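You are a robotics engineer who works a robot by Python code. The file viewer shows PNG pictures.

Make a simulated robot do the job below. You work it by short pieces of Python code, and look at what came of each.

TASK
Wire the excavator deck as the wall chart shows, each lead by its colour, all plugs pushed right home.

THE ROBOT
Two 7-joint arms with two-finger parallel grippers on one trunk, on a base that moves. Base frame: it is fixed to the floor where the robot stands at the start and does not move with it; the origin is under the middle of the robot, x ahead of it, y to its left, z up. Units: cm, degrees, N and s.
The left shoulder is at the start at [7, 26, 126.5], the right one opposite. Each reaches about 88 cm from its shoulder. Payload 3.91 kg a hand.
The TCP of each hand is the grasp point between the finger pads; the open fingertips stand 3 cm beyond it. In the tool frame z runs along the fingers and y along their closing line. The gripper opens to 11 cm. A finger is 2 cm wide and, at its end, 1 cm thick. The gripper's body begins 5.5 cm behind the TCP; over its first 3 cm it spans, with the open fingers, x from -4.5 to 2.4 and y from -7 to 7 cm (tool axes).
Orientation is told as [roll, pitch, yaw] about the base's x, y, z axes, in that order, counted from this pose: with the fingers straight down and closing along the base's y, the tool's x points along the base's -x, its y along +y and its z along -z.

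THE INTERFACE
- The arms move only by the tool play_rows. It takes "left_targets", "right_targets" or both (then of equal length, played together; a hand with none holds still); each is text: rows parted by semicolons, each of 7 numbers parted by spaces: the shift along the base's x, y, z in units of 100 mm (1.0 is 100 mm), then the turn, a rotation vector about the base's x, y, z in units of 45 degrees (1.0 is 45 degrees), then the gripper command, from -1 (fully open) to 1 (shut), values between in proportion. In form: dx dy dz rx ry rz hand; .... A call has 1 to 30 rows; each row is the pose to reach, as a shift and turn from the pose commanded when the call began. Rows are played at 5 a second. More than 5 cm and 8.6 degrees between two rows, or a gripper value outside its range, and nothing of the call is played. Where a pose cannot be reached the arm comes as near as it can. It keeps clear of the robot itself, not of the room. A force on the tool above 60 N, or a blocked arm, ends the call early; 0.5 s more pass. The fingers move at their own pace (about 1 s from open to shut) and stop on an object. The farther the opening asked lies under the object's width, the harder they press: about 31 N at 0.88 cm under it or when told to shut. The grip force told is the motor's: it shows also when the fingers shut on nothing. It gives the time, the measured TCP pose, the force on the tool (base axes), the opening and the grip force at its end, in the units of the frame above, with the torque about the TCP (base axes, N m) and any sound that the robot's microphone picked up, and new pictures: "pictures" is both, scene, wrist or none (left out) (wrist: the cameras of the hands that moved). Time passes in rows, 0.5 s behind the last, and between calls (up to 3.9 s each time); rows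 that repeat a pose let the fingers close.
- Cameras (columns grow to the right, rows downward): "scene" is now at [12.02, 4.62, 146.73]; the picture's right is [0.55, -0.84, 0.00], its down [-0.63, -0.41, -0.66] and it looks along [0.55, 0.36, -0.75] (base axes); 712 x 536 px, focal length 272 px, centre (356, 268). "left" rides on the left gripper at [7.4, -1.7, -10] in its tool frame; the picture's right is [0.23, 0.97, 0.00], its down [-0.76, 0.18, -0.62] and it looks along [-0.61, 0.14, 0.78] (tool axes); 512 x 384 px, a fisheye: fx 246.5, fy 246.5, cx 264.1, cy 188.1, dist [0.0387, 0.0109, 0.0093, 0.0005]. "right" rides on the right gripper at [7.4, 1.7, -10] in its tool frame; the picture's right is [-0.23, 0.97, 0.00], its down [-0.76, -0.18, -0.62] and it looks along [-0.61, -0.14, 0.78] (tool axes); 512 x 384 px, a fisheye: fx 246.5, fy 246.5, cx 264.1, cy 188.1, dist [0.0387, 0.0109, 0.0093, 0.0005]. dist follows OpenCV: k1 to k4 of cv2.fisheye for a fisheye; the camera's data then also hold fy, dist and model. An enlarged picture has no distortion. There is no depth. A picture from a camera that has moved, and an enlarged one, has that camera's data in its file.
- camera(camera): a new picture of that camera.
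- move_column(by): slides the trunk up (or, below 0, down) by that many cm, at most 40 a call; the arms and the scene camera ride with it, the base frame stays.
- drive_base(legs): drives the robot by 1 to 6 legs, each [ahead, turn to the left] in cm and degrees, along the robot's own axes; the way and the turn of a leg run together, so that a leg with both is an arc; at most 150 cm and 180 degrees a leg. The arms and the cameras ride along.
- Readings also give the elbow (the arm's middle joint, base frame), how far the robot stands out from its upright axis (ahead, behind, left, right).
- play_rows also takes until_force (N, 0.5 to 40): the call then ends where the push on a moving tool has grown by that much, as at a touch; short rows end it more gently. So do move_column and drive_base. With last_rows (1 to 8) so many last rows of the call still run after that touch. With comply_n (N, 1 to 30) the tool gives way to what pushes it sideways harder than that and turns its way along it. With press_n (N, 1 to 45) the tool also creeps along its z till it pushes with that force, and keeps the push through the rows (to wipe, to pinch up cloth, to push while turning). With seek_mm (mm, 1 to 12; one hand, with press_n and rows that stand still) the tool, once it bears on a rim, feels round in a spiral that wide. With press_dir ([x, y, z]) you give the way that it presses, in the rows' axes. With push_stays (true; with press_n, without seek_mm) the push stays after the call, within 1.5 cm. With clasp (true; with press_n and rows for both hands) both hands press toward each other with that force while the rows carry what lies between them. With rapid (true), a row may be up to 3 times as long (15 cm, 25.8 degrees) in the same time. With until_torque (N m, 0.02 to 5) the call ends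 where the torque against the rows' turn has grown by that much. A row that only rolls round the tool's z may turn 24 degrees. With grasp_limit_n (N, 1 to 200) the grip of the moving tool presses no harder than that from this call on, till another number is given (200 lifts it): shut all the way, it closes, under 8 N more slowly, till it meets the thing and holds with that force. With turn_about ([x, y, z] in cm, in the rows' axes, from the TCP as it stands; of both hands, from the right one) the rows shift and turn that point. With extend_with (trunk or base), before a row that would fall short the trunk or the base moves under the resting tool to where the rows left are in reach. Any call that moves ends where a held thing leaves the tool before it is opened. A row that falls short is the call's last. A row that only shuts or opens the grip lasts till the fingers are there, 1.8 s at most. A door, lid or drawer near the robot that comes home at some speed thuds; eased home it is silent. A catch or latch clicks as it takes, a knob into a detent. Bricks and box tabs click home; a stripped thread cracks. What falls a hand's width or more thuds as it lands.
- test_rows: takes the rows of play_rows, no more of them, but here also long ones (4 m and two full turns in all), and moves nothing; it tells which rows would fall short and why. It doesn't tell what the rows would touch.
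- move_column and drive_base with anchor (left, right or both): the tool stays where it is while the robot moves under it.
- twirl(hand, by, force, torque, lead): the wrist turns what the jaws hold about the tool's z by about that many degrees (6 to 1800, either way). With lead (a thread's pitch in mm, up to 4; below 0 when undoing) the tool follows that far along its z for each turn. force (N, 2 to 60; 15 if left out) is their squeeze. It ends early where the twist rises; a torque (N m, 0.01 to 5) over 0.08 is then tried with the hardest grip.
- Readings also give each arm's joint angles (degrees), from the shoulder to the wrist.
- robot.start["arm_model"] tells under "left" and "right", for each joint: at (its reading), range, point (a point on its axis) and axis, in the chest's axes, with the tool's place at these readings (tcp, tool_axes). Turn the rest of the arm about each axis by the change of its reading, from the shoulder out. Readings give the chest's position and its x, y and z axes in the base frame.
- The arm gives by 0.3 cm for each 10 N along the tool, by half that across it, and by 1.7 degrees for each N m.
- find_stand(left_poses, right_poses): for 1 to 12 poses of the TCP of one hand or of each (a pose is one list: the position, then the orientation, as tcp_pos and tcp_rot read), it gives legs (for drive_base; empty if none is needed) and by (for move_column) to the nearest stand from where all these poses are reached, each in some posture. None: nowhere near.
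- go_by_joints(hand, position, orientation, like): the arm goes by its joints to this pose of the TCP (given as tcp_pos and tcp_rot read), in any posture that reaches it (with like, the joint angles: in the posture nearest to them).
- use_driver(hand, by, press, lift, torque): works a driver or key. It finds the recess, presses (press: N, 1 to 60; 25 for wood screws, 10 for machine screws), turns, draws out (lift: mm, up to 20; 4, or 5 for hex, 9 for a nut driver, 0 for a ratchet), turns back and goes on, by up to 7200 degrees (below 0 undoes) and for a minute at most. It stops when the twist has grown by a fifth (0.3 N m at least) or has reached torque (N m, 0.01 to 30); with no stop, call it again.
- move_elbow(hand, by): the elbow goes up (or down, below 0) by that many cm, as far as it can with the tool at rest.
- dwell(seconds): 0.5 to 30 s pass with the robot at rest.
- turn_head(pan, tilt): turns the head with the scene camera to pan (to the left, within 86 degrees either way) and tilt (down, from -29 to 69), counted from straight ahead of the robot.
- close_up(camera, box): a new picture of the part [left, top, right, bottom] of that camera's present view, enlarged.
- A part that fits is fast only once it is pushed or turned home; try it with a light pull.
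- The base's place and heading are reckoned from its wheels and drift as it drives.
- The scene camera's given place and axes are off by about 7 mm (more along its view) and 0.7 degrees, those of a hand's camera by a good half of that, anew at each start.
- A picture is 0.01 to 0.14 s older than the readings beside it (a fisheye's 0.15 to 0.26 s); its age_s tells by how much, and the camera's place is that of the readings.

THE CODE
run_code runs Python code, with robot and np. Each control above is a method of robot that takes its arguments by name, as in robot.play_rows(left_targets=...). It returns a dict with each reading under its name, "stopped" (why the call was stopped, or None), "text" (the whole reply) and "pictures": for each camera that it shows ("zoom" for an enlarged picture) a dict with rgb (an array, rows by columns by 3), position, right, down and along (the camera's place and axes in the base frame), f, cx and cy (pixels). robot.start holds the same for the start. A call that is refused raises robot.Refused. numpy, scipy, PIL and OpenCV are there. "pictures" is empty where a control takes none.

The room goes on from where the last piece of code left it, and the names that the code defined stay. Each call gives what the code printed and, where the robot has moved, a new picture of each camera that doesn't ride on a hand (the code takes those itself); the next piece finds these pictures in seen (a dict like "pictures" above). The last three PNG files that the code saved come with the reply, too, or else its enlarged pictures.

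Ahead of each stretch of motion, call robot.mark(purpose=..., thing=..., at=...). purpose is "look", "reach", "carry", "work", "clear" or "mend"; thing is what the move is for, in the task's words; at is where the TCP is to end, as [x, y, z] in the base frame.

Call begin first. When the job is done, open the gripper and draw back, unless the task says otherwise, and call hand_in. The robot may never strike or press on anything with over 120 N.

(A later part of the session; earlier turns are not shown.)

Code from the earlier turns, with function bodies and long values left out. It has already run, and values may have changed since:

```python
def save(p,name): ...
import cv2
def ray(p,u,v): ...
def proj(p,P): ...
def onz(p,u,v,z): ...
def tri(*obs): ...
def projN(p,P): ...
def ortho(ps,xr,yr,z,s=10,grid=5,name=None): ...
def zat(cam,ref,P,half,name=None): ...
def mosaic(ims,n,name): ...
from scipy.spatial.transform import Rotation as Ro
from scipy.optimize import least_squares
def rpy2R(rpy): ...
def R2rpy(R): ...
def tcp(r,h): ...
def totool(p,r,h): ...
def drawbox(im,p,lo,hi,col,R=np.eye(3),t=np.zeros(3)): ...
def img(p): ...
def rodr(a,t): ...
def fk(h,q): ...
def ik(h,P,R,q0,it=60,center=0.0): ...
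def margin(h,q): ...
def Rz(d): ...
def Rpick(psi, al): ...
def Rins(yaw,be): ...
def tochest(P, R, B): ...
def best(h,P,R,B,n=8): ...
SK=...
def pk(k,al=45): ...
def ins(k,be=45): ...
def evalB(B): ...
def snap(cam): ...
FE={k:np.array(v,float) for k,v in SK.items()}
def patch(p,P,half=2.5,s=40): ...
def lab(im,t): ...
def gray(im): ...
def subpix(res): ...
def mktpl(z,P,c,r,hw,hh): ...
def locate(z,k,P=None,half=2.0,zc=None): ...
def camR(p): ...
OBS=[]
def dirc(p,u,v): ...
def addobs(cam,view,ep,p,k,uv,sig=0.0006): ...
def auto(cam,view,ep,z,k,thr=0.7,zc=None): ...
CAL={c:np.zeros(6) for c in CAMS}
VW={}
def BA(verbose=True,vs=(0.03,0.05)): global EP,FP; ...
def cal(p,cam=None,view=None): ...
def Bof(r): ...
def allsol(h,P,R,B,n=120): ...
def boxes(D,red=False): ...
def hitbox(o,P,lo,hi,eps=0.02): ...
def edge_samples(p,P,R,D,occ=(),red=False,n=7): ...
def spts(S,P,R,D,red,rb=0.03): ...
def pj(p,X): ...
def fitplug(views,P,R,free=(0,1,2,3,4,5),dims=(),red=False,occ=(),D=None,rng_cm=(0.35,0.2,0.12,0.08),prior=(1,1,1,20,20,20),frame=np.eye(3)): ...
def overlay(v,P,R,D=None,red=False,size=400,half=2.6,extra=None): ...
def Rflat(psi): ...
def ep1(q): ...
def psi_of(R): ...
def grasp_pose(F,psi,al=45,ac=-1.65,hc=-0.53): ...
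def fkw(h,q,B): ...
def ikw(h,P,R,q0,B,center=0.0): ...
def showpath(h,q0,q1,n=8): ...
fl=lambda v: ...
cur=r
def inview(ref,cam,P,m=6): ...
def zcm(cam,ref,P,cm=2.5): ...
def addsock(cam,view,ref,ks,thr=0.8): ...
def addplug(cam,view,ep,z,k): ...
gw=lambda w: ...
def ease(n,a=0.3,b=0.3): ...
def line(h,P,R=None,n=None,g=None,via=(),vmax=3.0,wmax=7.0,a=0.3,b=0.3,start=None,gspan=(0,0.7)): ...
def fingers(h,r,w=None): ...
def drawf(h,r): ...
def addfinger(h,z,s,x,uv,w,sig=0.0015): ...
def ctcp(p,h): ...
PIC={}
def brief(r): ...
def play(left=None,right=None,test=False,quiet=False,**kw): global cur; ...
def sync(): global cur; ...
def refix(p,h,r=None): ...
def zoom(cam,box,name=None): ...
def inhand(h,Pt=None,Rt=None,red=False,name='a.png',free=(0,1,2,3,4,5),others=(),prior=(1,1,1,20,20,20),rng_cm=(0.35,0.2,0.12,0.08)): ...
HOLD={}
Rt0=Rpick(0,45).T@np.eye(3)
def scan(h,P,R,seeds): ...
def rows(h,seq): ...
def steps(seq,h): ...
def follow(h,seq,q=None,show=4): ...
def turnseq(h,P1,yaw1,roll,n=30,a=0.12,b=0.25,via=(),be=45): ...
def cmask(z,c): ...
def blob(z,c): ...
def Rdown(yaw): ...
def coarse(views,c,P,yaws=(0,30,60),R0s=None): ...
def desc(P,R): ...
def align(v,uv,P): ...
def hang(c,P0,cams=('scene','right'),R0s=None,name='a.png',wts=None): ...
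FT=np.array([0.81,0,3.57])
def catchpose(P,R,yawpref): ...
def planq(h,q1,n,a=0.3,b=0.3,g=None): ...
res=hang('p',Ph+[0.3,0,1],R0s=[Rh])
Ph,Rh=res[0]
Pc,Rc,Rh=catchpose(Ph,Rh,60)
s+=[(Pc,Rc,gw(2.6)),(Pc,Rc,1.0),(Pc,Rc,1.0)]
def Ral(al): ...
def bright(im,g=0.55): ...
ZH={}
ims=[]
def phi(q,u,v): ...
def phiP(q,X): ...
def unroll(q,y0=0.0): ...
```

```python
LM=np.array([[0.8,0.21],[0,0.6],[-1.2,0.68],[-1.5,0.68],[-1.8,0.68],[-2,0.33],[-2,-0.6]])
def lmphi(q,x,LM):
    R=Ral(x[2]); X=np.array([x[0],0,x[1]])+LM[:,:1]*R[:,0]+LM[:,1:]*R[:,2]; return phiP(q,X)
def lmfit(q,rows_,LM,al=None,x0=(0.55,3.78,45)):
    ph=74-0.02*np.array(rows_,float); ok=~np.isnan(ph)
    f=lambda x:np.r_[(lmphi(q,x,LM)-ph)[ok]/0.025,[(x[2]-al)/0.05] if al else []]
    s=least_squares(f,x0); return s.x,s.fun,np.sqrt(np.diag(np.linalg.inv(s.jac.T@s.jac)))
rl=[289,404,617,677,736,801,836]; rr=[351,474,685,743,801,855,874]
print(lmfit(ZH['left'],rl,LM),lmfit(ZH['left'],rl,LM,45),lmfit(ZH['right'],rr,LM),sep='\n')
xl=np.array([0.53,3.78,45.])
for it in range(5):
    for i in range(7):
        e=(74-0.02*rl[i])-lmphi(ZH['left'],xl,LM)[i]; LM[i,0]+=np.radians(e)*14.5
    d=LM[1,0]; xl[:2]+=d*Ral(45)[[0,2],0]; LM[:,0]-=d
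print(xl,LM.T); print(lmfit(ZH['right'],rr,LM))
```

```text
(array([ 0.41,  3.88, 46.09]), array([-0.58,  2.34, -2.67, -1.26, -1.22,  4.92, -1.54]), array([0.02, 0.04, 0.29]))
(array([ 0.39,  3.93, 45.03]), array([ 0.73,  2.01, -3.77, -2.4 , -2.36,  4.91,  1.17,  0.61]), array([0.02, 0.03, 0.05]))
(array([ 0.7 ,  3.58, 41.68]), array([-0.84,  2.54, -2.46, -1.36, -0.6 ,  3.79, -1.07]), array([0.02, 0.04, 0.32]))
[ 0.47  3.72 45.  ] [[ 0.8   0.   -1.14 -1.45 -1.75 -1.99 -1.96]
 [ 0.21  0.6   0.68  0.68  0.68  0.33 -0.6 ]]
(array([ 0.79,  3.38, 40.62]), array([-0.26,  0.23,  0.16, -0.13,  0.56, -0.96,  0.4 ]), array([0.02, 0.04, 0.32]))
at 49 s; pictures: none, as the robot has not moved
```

```python
HOLD['left']=(np.array([0.47,0.0,3.75]),Ral(45)); HOLD['right']=(np.array([0.75,-0.02,3.47]),Ral(40.6))
YD=np.degrees(np.arctan2(*(FE['TRACK']-FE['BOOM'])[[0,1]]*[1,-1])); print(YD,np.degrees(np.arctan2(*(FE['C']-FE['POWER'])[[0,1]]*[1,-1])))
YD=9.75
def poseF(h,F,yaw=None):
    Pt,Rt=HOLD[h]; R=Rdown(YD if yaw is None else yaw)@Rt.T; return np.array(F)-R@Pt,R
PL1,RL1=poseF('left',FE['SLEW']+[0,0,2.0]); PR1,RR1=poseF('right',[79,2,95],25)
print(PL1,R2rpy(RL1),PR1,R2rpy(RR1))
n=24
sl=line('left',PL1,RL1,via=[[77,25,109],PL1+[-0.3,0.2,4]],n=n,a=0.25,b=0.4); sr=line('right',PR1,RR1,n=18,a=0.3,b=0.4)
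print(steps(sl,'left'),steps(sr,'right')); follow('left',sl); q,_=follow('right',sr)
def plugW(h,s): return s[0]+s[1]@HOLD[h][0]
print([round(np.linalg.norm(plugW('left',a)-plugW('right',b)),1) for a,b in zip(sl,sr+[sr[-1]]*6)])
play(left=sl,right=sr,test=True)
PC,RC=poseF('right',FE['C']); s=line('right',PC,RC,start=sr[-1],n=12); follow('right',s,q)
```

```text
9.72641206130453 9.745187550327167
[82.02 20.9  91.99] [ -0.   -45.     9.75] [77.05  1.11 97.83] [ -0.  -49.4  25. ]
(24, np.float64(2.3183447725218493), np.float64(2.7513615669676765)) (18, np.float64(1.969757332628046), np.float64(4.367381682504253))
3 [ 70.  29. 122.] [102.  25. -76. 107. -71. -13. 130.] 0.0
7 [ 74.  27. 115.] [ 96.  18. -82. 101. -69. -26. 136.] 0.0
11 [ 78.  24. 107.] [ 90.   9. -88.  88. -65. -37. 140.] 0.0
15 [81. 22. 99.] [ 83.  -1. -93.  71. -58. -44. 140.] 0.0
19 [82. 21. 94.] [ 78.  -7. -96.  60. -53. -46. 140.] 0.0
23 [82. 21. 92.] [ 76.  -9. -97.  56. -51. -47. 140.] 0.0
3 [71. 20. 96.] [ 68.  33. -85. 102. -31. -18.  79.] 0.0
7 [74. 13. 97.] [ 67.  41. -84. 109. -31. -31.  89.] 0.0
11 [76.  6. 97.] [ 67.  48. -83. 114. -35. -41. 102.] 0.0
15 [77.  2. 98.] [ 68.  50. -82. 114. -39. -46. 110.] 0.01
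[np.float64(28.4), np.float64(27.9), np.float64(27.2), np.float64(26.2), np.float64(24.9), np.float64(23.6), np.float64(22.3), np.float64(21.2), np.float64(20.4), np.float64(19.9), np.float64(19.6), np.float64(19.5), np.float64(19.5), np.float64(19.5), np.float64(19.6), np.float64(19.7), np.float64(19.9), np.float64(20.0), np.float64(20.2), np.float64(20.4), np.float64(20.6), np.float64(20.7), np.float64(20.9), np.float64(20.9)]
every row is in reach
3 [76.  5. 96.] [ 67.  42. -84. 113. -43. -56. 119.] 0.0
7 [75. 13. 92.] [ 62.  26. -82. 104. -53. -69. 133.] 0.0
11 [74. 17. 90.] [ 59.  18. -81.  97. -55. -75. 136.] 0.0
at 49 s; pictures: scene
```

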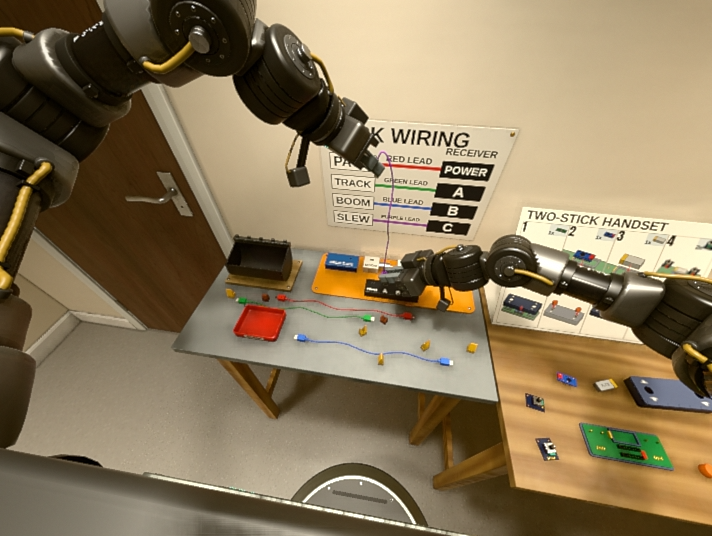

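```python
robot.mark(purpose='carry',thing='purple plug to the SLEW socket',at=fl(PL1))
play(left=sl,right=sr)
zoom('scene',[320,200,520,350],'a.png'); mosaic([PIC['left']['rgb'],PIC['right']['rgb']],2,'b.png')
z=zcm('left',PIC['left'],FE['SLEW']+[0,0,1.2],3.0); save(z,'c.png')
```

```text
left [81.92 20.76 92.06] [ -0.2 -45.2   9.6] F [-0.3, -0.3, 0.6] w 1.27 g 31.3 q [ 76.  -8. -97.  57. -51. -48. 140.]
right [77.    1.11 97.88] [ -0.1 -49.6  25.3] F [-0.6, 0.1, 0.7] w 1.3 g 30.6 q [ 69.  51. -84. 114. -39. -46. 112.]
t 54.3 stopped None chest [13.52, 14.04, 126.43] []
at 54 s; pictures: scene, a.png, b.png, c.png
```

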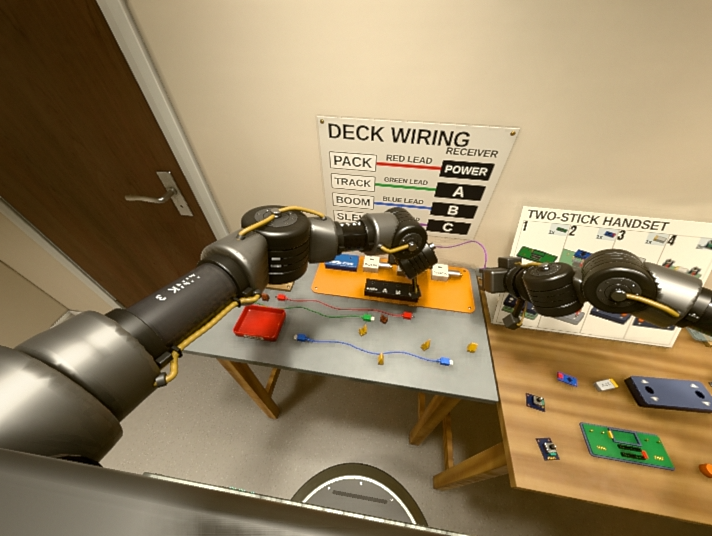

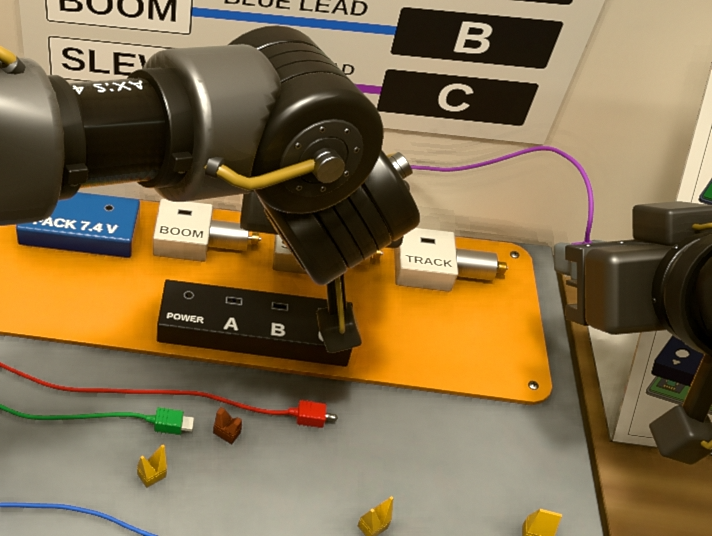

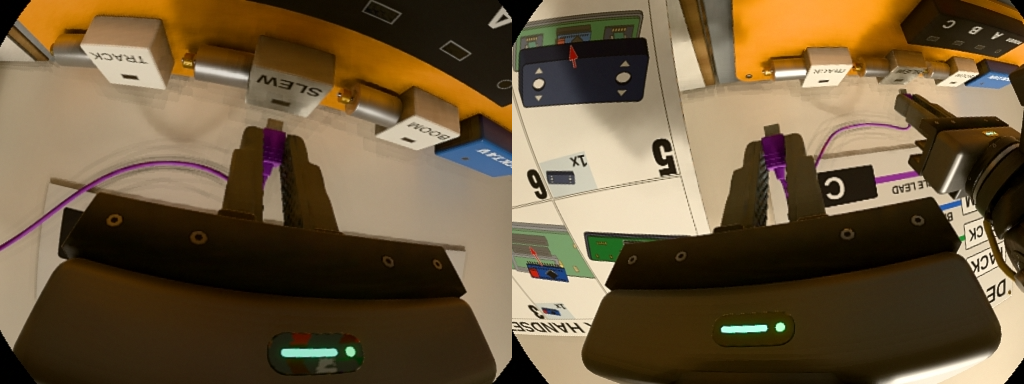

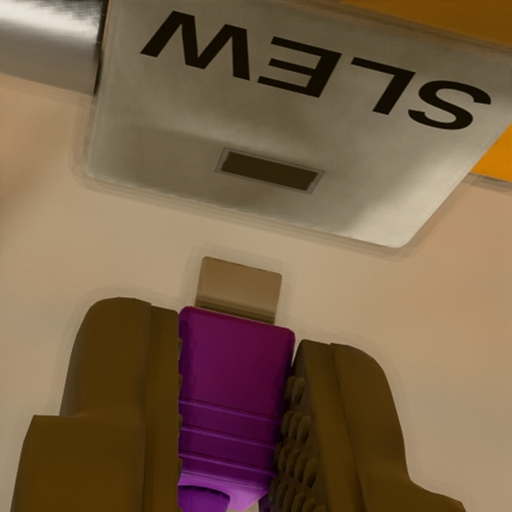

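```python
NV=[5]
def localize(h,ks,ba=True):
    NV[0]+=1; v=h[0].upper()+str(NV[0]); n0=len(OBS); ims=addsock(h,v,PIC[h],ks,thr=0.78); print()
    if ba: BA(False,vs=(0.09,0.1))
    p=cal(PIC[h],h,v); q=totool(cal(PIC[h],h),cur,h)
    R=camR(p)@camR(q).T; P=p['position']-R@q['position']
    print(v,'view corr',VW[v],'res mrad',[round(1000*np.linalg.norm(camR(p).T@((FE[o['k']]-p['position'])/np.linalg.norm(FE[o['k']]-p['position']))-o['d']),1) for o in OBS[n0:]])
    return P,R,v,ims
Pl,Rl,vl,im1=localize('left',('BOOM','SLEW','TRACK','B','C'))
Pr,Rr,vr,im2=localize('right',('PACK','BOOM','SLEW','TRACK','C'))
mosaic(im1+im2,5,'a.png')
def offs(h,P,R,k):
    Pt,Rt=HOLD[h]; F=P+R@Pt; Rw=R@Rt; tip=F+0.8*Rw[:,0]; d=Rz(-YD)@(tip-FE[k]); e=Rz(-YD)@np.degrees(Ro.from_matrix(Rw@Rdown(YD).T).as_rotvec())
    print('tip - socket (to wall, left, up)',d,'rot err',e); return F,Rw
F,Rw=offs('left',Pl,Rl,'SLEW')
zl=cal(zcm('left',PIC['left'],F,2.6),view=vl); zr_=cal(zcm('right',PIC['right'],F,2.6),view=vr)
def slot(k):
    def f(im,q): drawbox(im,q,(-0.25,-0.53,0),(0.25,0.53,0.001),(0,255,0),Rz(YD),FE[k])
    return f
mosaic([overlay(z,F,Rw,size=700,half=3.2,extra=slot('SLEW')) for z in(zl,zr_)],2,'b.png')
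print(CAL,FE['SLEW'],FE['C'])
```

```text
L6 BOOM 0.99 [82.38 31.04 87.01] | L6 SLEW 0.95 [84.09 21.27 87.01] | L6 TRACK 1.0 [85.81 11.41 87.01] | L6 B 0.83 [75.14 21.33 87.  ] | 
L6 view corr [-0.06  0.09 -0.06 -0.01 -0.01  0.06] res mrad [np.float64(0.2), np.float64(0.2), np.float64(0.0), np.float64(0.0)]
R7 PACK 0.92 [81.15 38.06 86.95] | R7 BOOM 0.99 [82.75 31.67 86.96] | R7 SLEW 0.94 [84.49 21.52 86.96] | R7 TRACK 0.99 [86.23 11.38 86.96] | R7 C 0.79 [75.88 18.01 86.96] | 
R7 view corr [-0.02 -0.07  0.01  0.01 -0.03 -0.01] res mrad [np.float64(0.1), np.float64(0.1), np.float64(0.2), np.float64(0.0), np.float64(0.1)]
tip - socket (to wall, left, up) [-0.2  -0.2   1.41] rot err [-0.07 -0.17 -0.31]
{'left': array([-0.47,  0.35,  0.37, -0.12,  0.1 , -0.14]), 'right': array([ 0.  ,  0.22, -0.7 , -0.  ,  0.02, -0.38]), 'scene': array([ 0.38,  0.25,  0.27,  0.32, -0.07, -0.21])} [84.35 21.31 86.98] [75.8  17.82 86.98]
at 54 s; pictures: a.png, b.png
```

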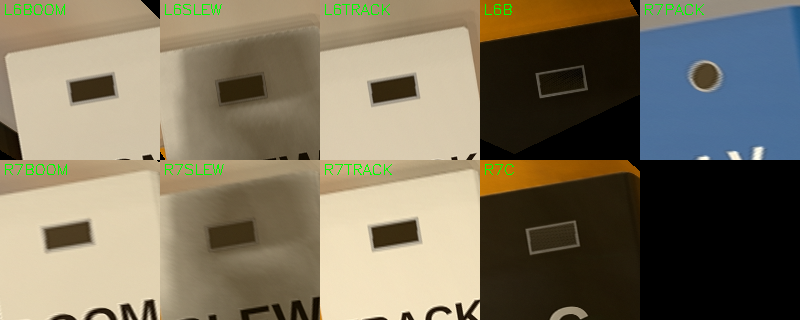

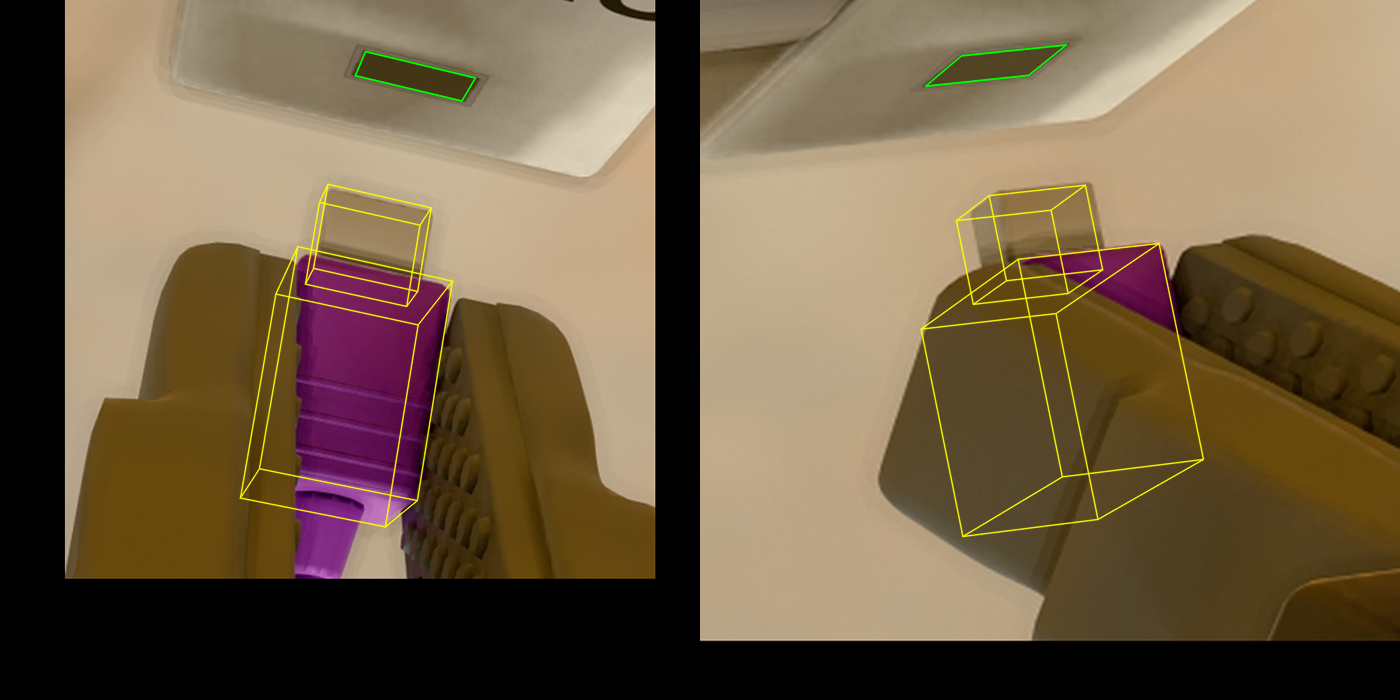

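```python
F2,Rw2,D,y,e=fitplug([zl,zr_],F,Rw,free=(0,1,2),occ=fingers('left',cur,1.38),frame=Rz(YD),rng_cm=(0.2,0.12,0.08)); print(y,e)
mosaic([overlay(z,F2,Rw,size=500,half=2.5,extra=slot('SLEW')) for z in(zl,zr_)],2,'a.png')
HOLD['left']=(Rl.T@(F2-Pl),HOLD['left'][1]); print(HOLD['left'][0])
F,Rw=offs('left',Pl,Rl,'SLEW')
def target(h,Pl,Rl,k,up):
    P,R=tcp(cur,h); Pd,Rd=poseF(h,FE[k]+[0,0,0.8+up]); dR=Rd@Rl.T
    return P+(Pd-Pl),dR@R
Pt_,Rt_=target('left',Pl,Rl,'SLEW',0.2)
s=line('left',Pt_,Rt_,n=5); play(left=s)
Pl,Rl,vl,im1=localize('left',('BOOM','SLEW','TRACK')); F,Rw=offs('left',Pl,Rl,'SLEW')
zl=cal(zcm('left',PIC['left'],F,2.6),view=vl); zr_=cal(zcm('right',PIC['right'],F,2.6),view=vr)
mosaic([overlay(z,F,Rw,size=700,half=2.2,extra=slot('SLEW')) for z in(zl,zr_)],2,'b.png')
```

```text
[-0.07  0.03 -0.01  0.    0.    0.  ] 0.0052109451529854245
[0.52 0.03 3.71]
tip - socket (to wall, left, up) [-0.27 -0.17  1.4 ] rot err [-0.07 -0.17 -0.31]
left [82.27 20.95 90.94] [ -0.  -45.1  10. ] F [-0.3, -0.5, 0.2] w 1.27 g 31.2 q [ 75.  -9. -98.  54. -48. -47. 138.]
right [76.99  1.1  97.88] [ -0.1 -49.6  25.3] F [-0.5, 0.3, 0.7] w 1.3 g 30.4 q [ 69.  51. -84. 114. -39. -46. 112.]
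t 55.8 stopped None chest [13.51, 14.03, 126.43] []
L8 BOOM 1.0 [82.77 31.5  86.98] | L8 SLEW 0.9 [84.53 21.34 86.98] | L8 TRACK 0.99 [86.34 11.12 86.98] | 
L8 view corr [ 0.03 -0.06  0.01  0.01  0.01  0.06] res mrad [np.float64(0.1), np.float64(0.3), np.float64(0.2)]
tip - socket (to wall, left, up) [0.16 0.07 0.09] rot err [ 0.04 -0.07  0.29]
at 56 s; pictures: scene, a.png, b.png
```

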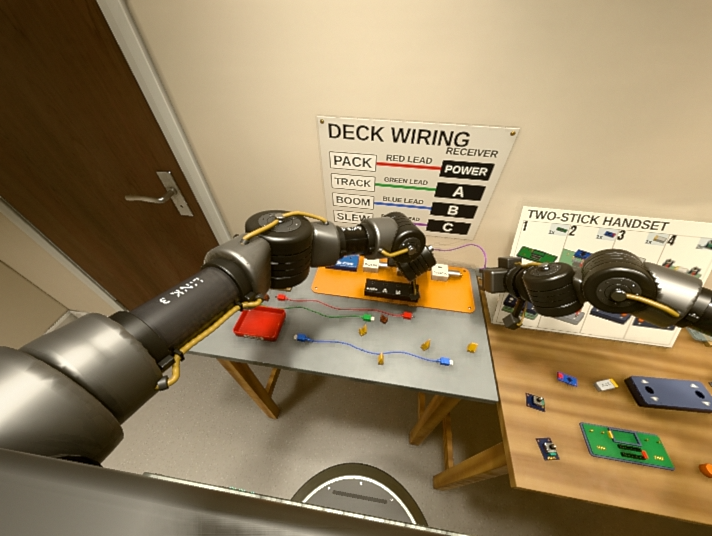

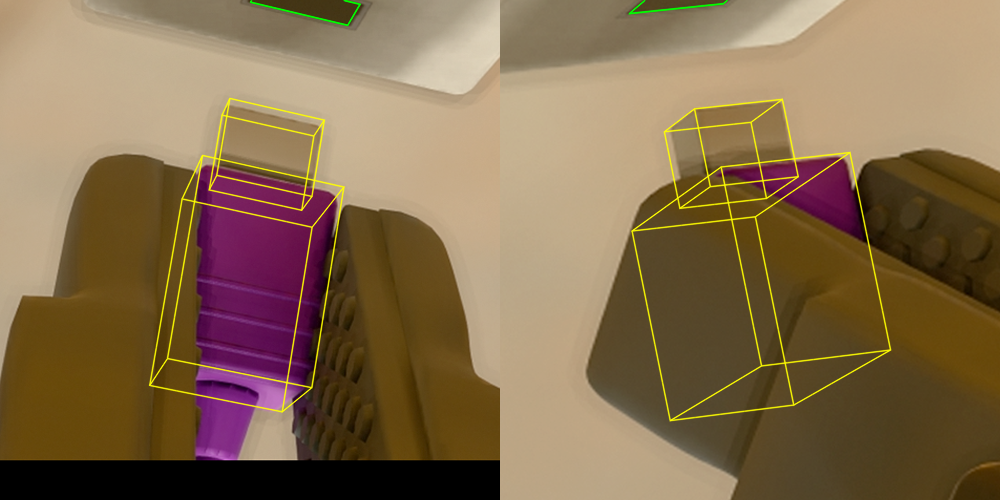

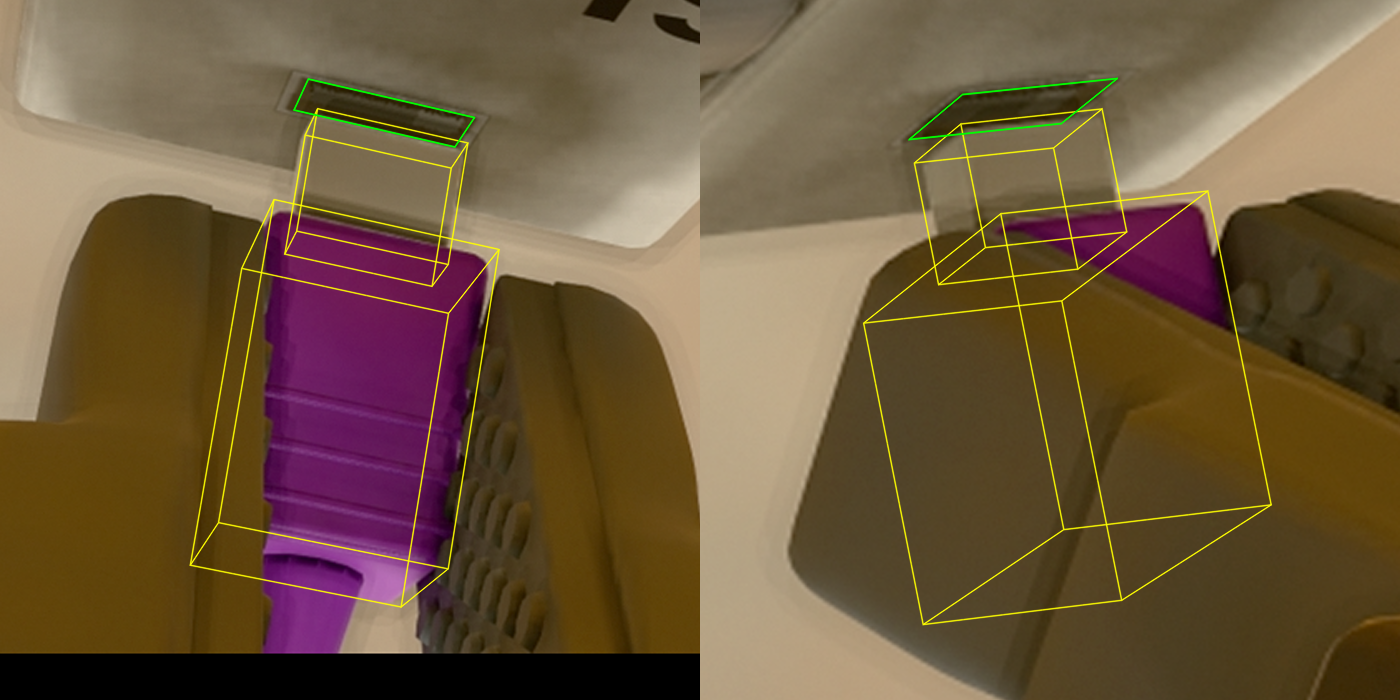

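```python
P,R=tcp(cur,'left'); d=Rz(YD)@np.array([-0.12,-0.06,0])
robot.mark(purpose='work',thing='push the purple plug into the SLEW socket',at=fl(P+d+[0,0,-0.9]))
s=[(P+d,R,1.0),(P+d,R,1.0)]+[(P+d+[0,0,-z],R,1.0) for z in np.arange(0.12,0.97,0.12)]
play(left=s,until_force=6)
def look(h,k,ks,name='b.png'):
    Pl,Rl,vl,_=localize(h,ks); F,Rw=offs(h,Pl,Rl,k)
    z=cal(zcm(h,PIC[h],F,2.6),view=vl)
    o='left' if h=='right' else 'right'; ims=[overlay(z,F,Rw,size=600,half=2.2,extra=slot(k)),cv2.resize(bright(img(zcm(h,PIC[h],F,2.0)),0.7),(600,600))]
    if inview(PIC[o],o,F): ims.append(cv2.resize(bright(img(zcm(o,PIC[o],F,2.0)),0.7),(600,600)))
    mosaic(ims,len(ims),name); return Pl,Rl
Pl,Rl=look('left','SLEW',('BOOM','TRACK'))
```

```text
left [82.12 20.81 90.54] [  0.7 -45.2   9.5] F [-0.8, 1.3, -1.1] w 1.27 g 31.3 q [  76.  -10. -100.   54.  -49.  -46.  140.]
right [76.98  1.1  97.88] [ -0.1 -49.6  25.3] F [0.3, 0.1, -0.4] w 1.3 g 31.3 q [ 69.  51. -83. 115. -39. -46. 112.]
t 58.1 stopped stopped in row 9 (left hand): the force on the tool changed by as much as was asked; the commanded pose now lies on the row's line, as far along as the tool got chest [13.48, 14.02, 126.53] ["stopped in row 9 (left hand): the force on the tool changed by as much as was asked; the commanded pose now lies on the row's line, as far along as the tool got"]
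L9 BOOM 0.99 [82.72 31.43 87.  ] | L9 TRACK 0.99 [86.32 11.07 87.  ] | 
L9 view corr [ 0.05 -0.05  0.04  0.    0.    0.08] res mrad [np.float64(0.1), np.float64(0.1)]
tip - socket (to wall, left, up) [ 0.03  0.03 -0.33] rot err [ 0.59 -0.18  0.29]
at 58 s; pictures: scene, b.png
```

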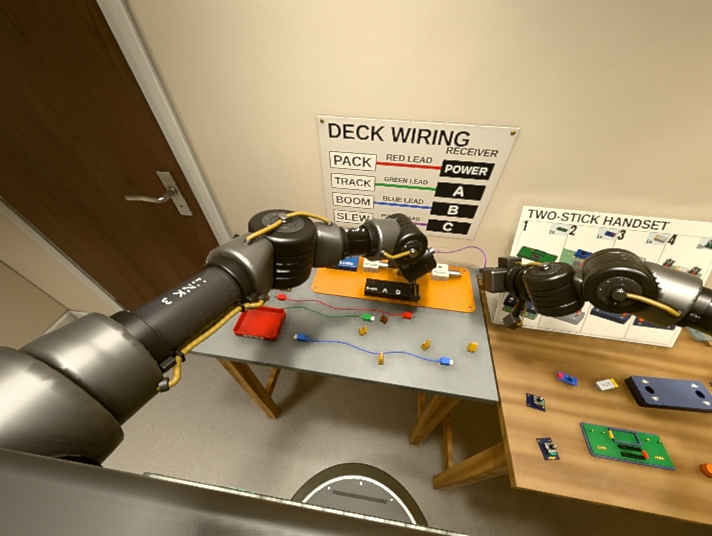

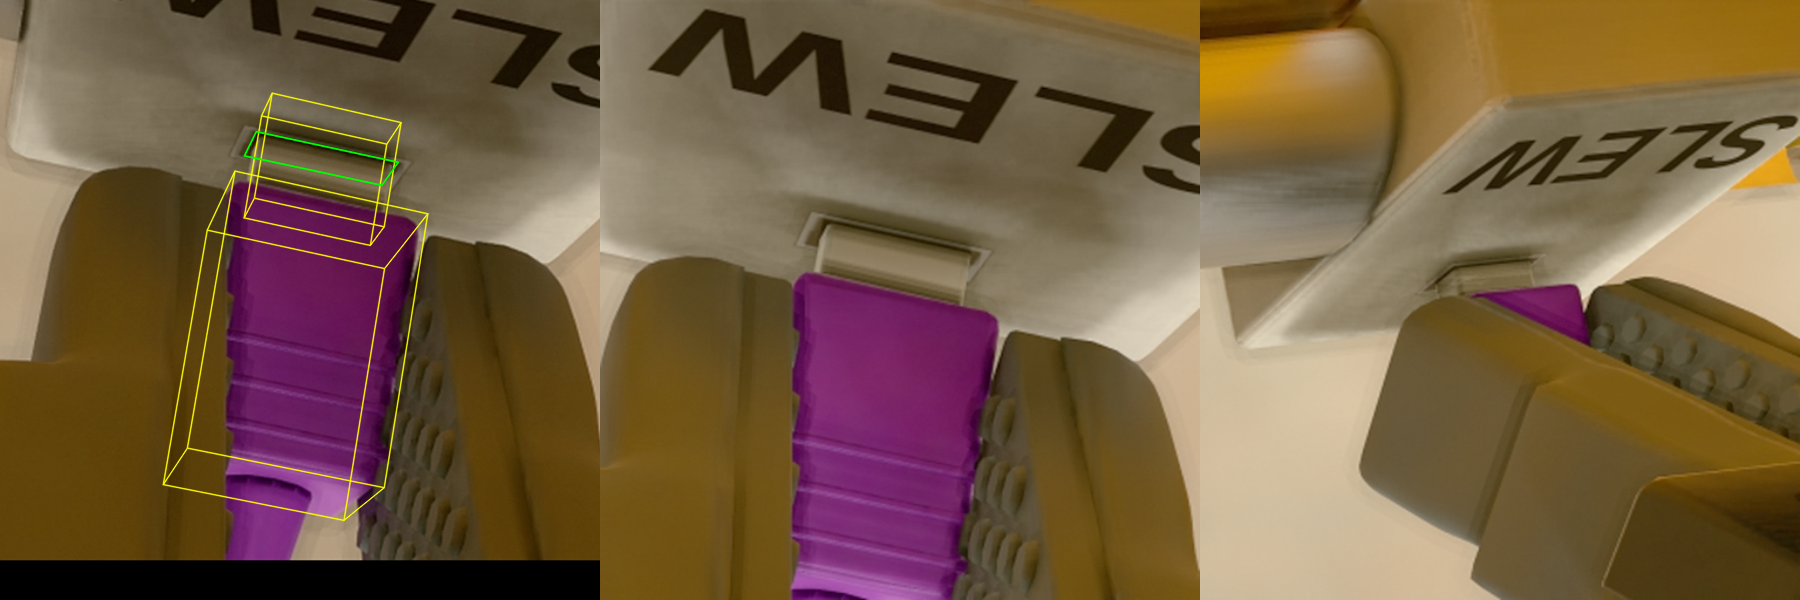

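```python
P,R=tcp(cur,'left')
play(left=[(P,R,1.0)]*7,press_n=18,press_dir=[0,0,-1]); print(cur['left_moment'])
Pl,Rl=look('left','SLEW',('BOOM','TRACK'))
```

```text
left [82.09 20.8  89.91] [  0.  -45.9  10.2] F [-3.0, 0.0, 16.0] w 1.27 g 30.6 q [  75.  -10. -100.   53.  -46.  -46.  139.]
right [76.82  1.12 97.9 ] [ -0.3 -49.7  25.4] F [-0.1, -0.9, 0.2] w 1.3 g 30.9 q [ 69.  51. -84. 114. -39. -46. 112.]
t 59.6 stopped None chest [13.27, 13.99, 126.53] ['heard: snap']
[0.02, -0.27, -0.01]
L10 BOOM 1.0 [82.58 31.24 87.02] | L10 TRACK 0.99 [86.13 11.12 87.02] | 
L10 view corr [ 0.05 -0.    0.03 -0.01  0.    0.08] res mrad [np.float64(0.1), np.float64(0.1)]
tip - socket (to wall, left, up) [ 0.04  0.02 -0.88] rot err [ 0.12 -0.86  0.46]
at 60 s; pictures: scene, b.png
```

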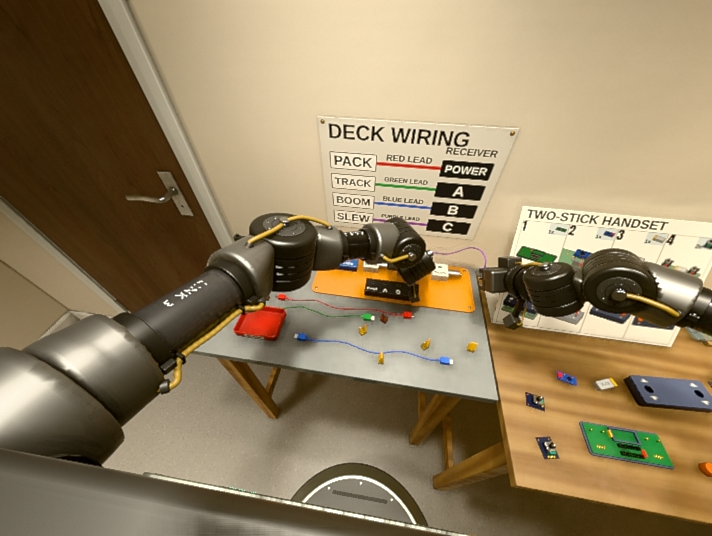

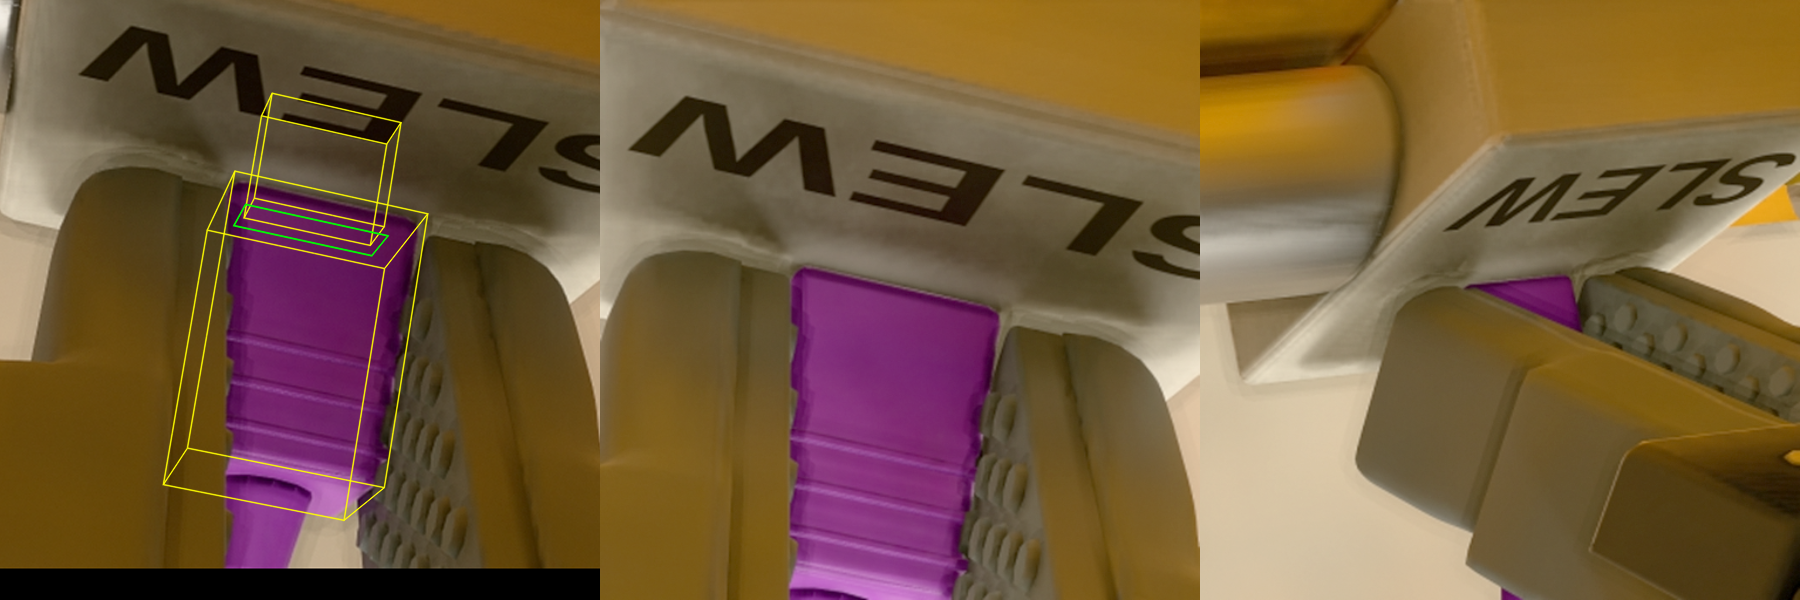

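```python
P,R=tcp(cur,'left')
play(left=[(P,R,1.0)]*6,press_n=3,press_dir=[0,0,1]); print(cur['left_moment'])
Pl,Rl=look('left','SLEW',('BOOM','TRACK'))
```

```text
left [82.18 20.93 90.31] [  0.3 -44.6   9.8] F [-0.3, -1.5, -3.3] w 1.27 g 31.3 q [ 75. -10. -99.  54. -49. -46. 139.]
right [77.03  1.12 97.89] [ -0.1 -49.6  25.3] F [0.1, -0.3, -0.6] w 1.3 g 30.7 q [ 69.  51. -83. 115. -39. -46. 112.]
t 61.0 stopped None chest [13.56, 14.01, 126.54] []
[-0.06, 0.14, -0.01]
L11 BOOM 0.99 [82.77 31.54 87.02] | L11 TRACK 0.99 [86.31 11.16 87.03] | 
L11 view corr [-0.01 -0.07 -0.02  0.02 -0.02  0.05] res mrad [np.float64(0.1), np.float64(0.1)]
tip - socket (to wall, left, up) [ 0.04  0.04 -0.6 ] rot err [0.27 0.46 0.24]
at 61 s; pictures: scene, b.png
```

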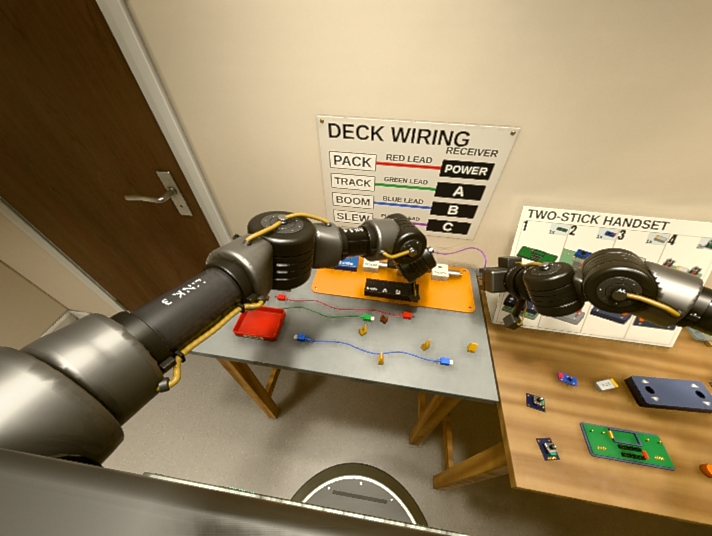

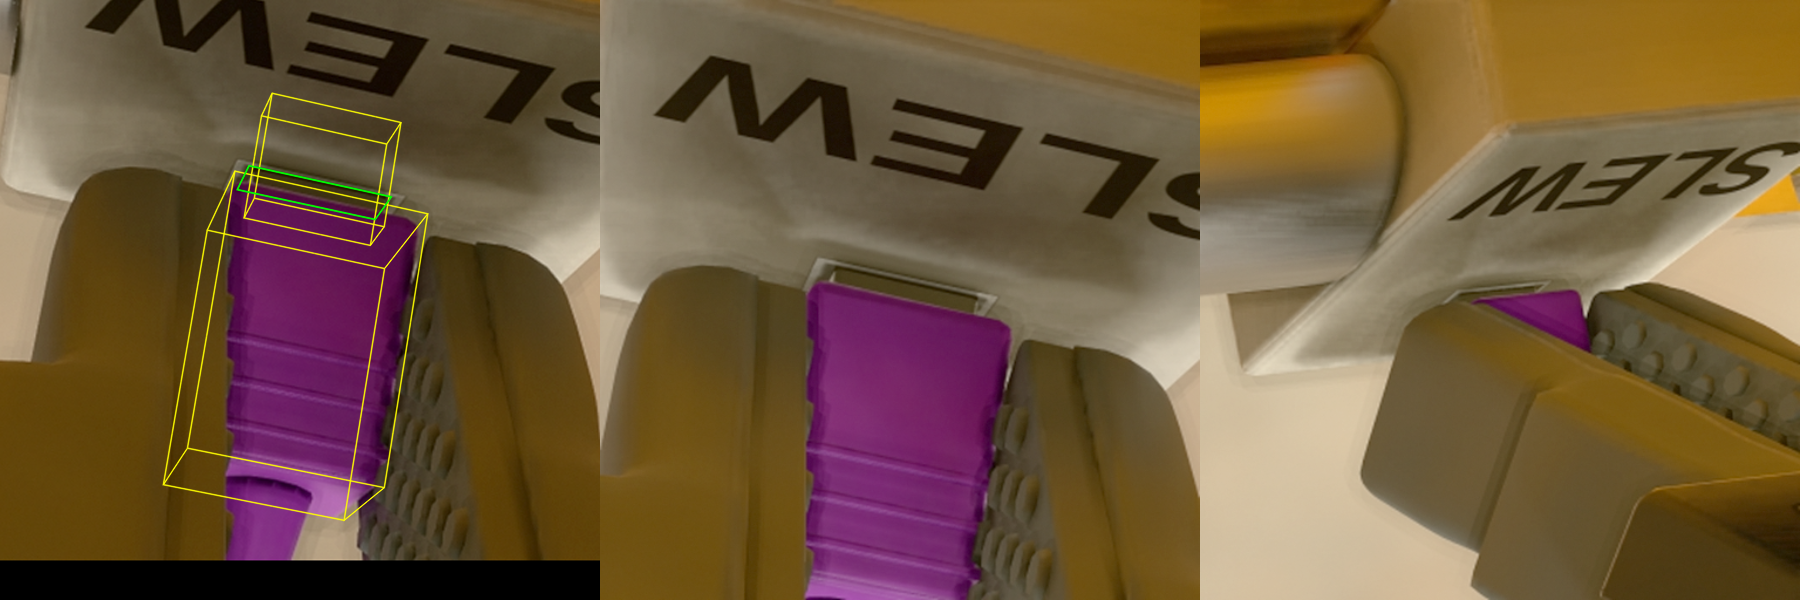

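```python
P,R=tcp(cur,'left')
robot.mark(purpose='work',thing='press the purple plug home in the SLEW socket',at=fl(P+[0,0,-0.3]))
play(left=[(P,R,1.0)]*8,press_n=20,press_dir=[0,0,-1]); print(cur['left_moment']); print(cur['text'])
Pl,Rl=look('left','SLEW',('BOOM','TRACK'),'a.png')
P,R=tcp(cur,'left')
play(left=[(P+[0,0,z],R,1.0) for z in(0.1,0.2,0.3,0.3,0.3)]); print(cur['left_moment'])
Pl,Rl=look('left','SLEW',('BOOM','TRACK'))
```

```text
left [82.07 20.94 89.88] [  0.2 -46.   10. ] F [-4.2, -0.3, 20.7] w 1.27 g 31.2 q [  74.  -10. -100.   53.  -46.  -47.  138.]
right [76.78  1.1  97.92] [ -0.2 -49.8  25.4] F [-0.6, 0.8, -0.7] w 1.3 g 31.1 q [ 69.  51. -84. 114. -39. -46. 112.]
t 62.9 stopped None chest [13.12, 14.08, 126.65] []
[0.02, -0.27, 0.03]
t: 62.9
left_tcp_pos: [82.07, 20.95, 89.88]
left_tcp_rot: [0.2, -46.0, 10.0]
left_ft_force: [-4.2, -0.3, 20.7]
left_mean force: [-3.94, -0.81, 14.01]
left_moment: [0.02, -0.27, 0.03]
left_width: 1.27
left_grip_force: 31.2
left_joint angles: [74.3, -9.6, -99.9, 53.1, -46.0, -46.9, 138.0]
left_elbow: [51.97, 38.43, 116.0]
right_tcp_pos: [76.82, 1.06, 97.86]
right_tcp_rot: [-0.2, -49.7, 25.4]
right_ft_force: [-0.6, 0.8, -0.7]
right_mean force: [0.01, 0.02, 0.05]
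right_moment: [-0.01, 0.01, 0.0]
right_width: 1.3
right_grip_force: 31.1
right_joint angles: [69.0, 50.6, -83.5, 114.5, -39.1, -46.5, 111.6]
right_elbow: [54.75, -32.14, 117.1]
left joints allow a turn about the tool's z of: [120.0, -150.0]
trunk travel left (down, up): [-77.5, 16.5]
robot x, y, heading: [13.49, 14.38, 10.8]
stands out: [71.6, 28.4, 32.6, 60.3]
chest position: [13.12, 14.08, 126.65]
chest axes: [[0.9824, 0.1865, 0.0029], [-0.1865, 0.9824, -0.0001], [-0.0029, -0.0005, 1.0]]
head pan, tilt: [7.9, 48.1]
L12 BOOM 1.0 [82.55 31.33 87.03] | L12 TRACK 0.99 [85.92 11.31 87.04] | 
L12 view corr [-0.05  0.01 -0.01  0.   -0.01 -0.03] res mrad [np.float64(0.0), np.float64(0.0)]
tip - socket (to wall, left, up) [ 0.05  0.04 -0.88] rot err [ 0.13 -1.01  0.44]
left [82.13 20.93 89.97] [  0.3 -45.8   9.8] F [-3.5, -0.7, 13.4] w 1.27 g 30.7 q [  74.  -10. -100.   53.  -46.  -47.  138.]
right [76.86  1.13 98.05] [ -0.2 -49.8  25.4] F [-0.3, 0.6, -0.7] w 1.3 g 30.9 q [ 69.  51. -83. 115. -39. -46. 112.]
t 63.9 stopped None chest [13.11, 14.08, 126.6] []
[0.06, -0.16, 0.0]
L13 BOOM 0.99 [82.8  31.55 87.03] | L13 TRACK 1.0 [86.23 11.2  87.04] | 
L13 view corr [-0.01 -0.05 -0.03  0.02  0.   -0.02] res mrad [np.float64(0.0), np.float64(0.0)]
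tip - socket (to wall, left, up) [ 0.04  0.05 -0.88] rot err [ 0.16 -0.74  0.29]
at 64 s; pictures: scene, a.png, b.png
```

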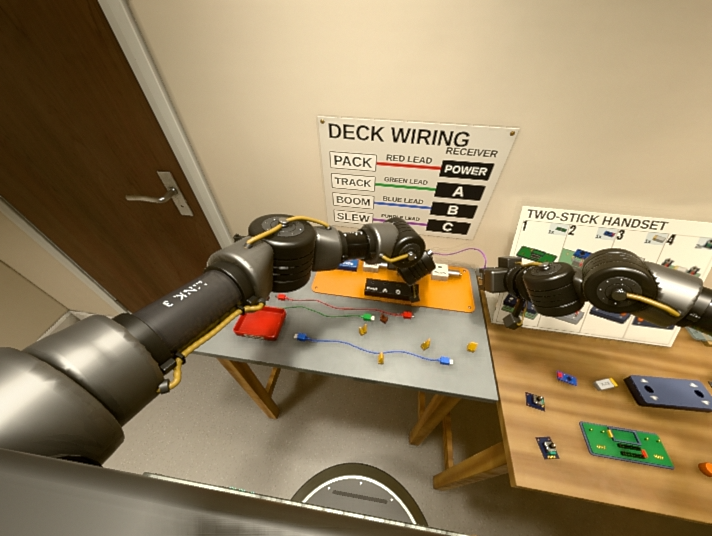

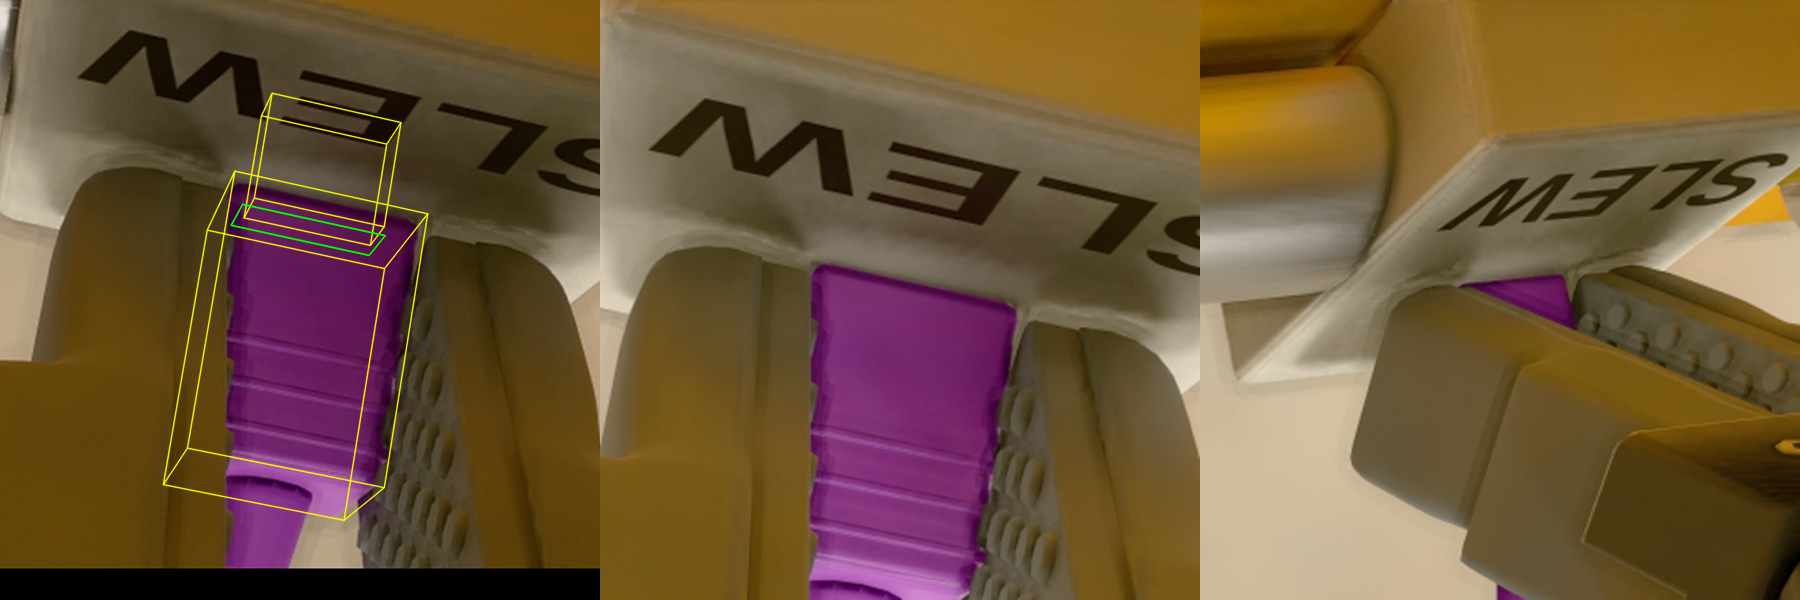

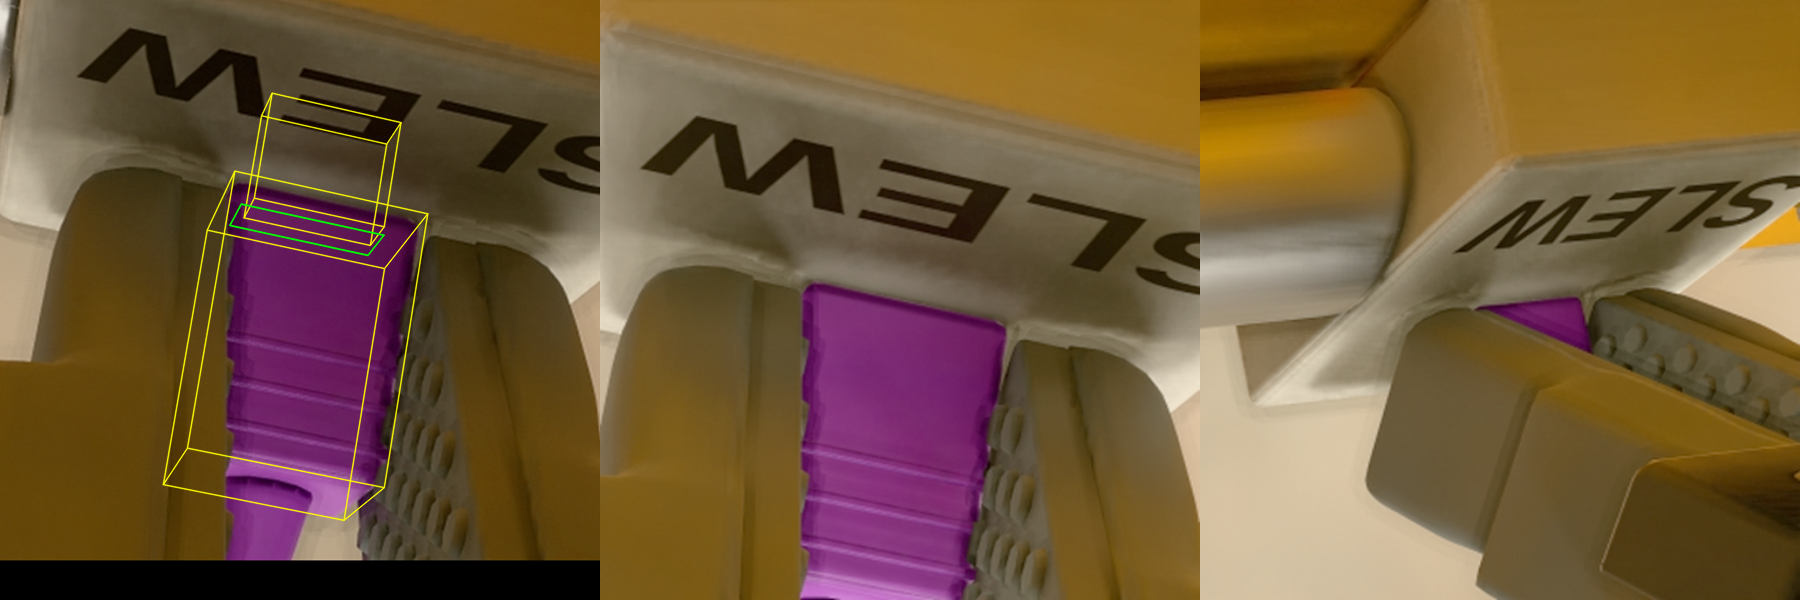

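```python
def mf(h): return np.array(cur.get(h+'_mean force',cur[h+'_ft_force']))
print(mf('left'))
P,R=tcp(cur,'left')
play(left=[(P+[0,0,z],R,1.0) for z in(0.2,0.4,0.52,0.6,0.64,0.64,0.64,0.64)]); print(mf('left'),cur['left_moment'])
Pl,Rl=look('left','SLEW',('BOOM','TRACK'))
```

```text
[-4.55 -1.02 14.32]
left [82.24 20.89 89.95] [  0.5 -44.9   9.8] F [-2.2, 0.7, 2.0] w 1.27 g 31.0 q [ 74. -10. -99.  53. -48. -46. 138.]
right [76.97  1.12 97.86] [ -0.2 -49.6  25.4] F [0.1, 0.4, 0.2] w 1.3 g 31.0 q [ 69.  51. -83. 115. -39. -46. 112.]
t 65.6 stopped None chest [13.42, 14.09, 126.47] []
[-3.17  0.36  0.93] [-0.04, 0.09, 0.01]
L14 BOOM 1.0 [82.7  31.33 87.04] | L14 TRACK 0.99 [86.1  11.24 87.04] | 
L14 view corr [ 0.02 -0.   -0.08  0.01  0.02 -0.01] res mrad [np.float64(0.1), np.float64(0.0)]
tip - socket (to wall, left, up) [ 0.04  0.04 -0.88] rot err [0.31 0.15 0.39]
at 66 s; pictures: scene, b.png
```

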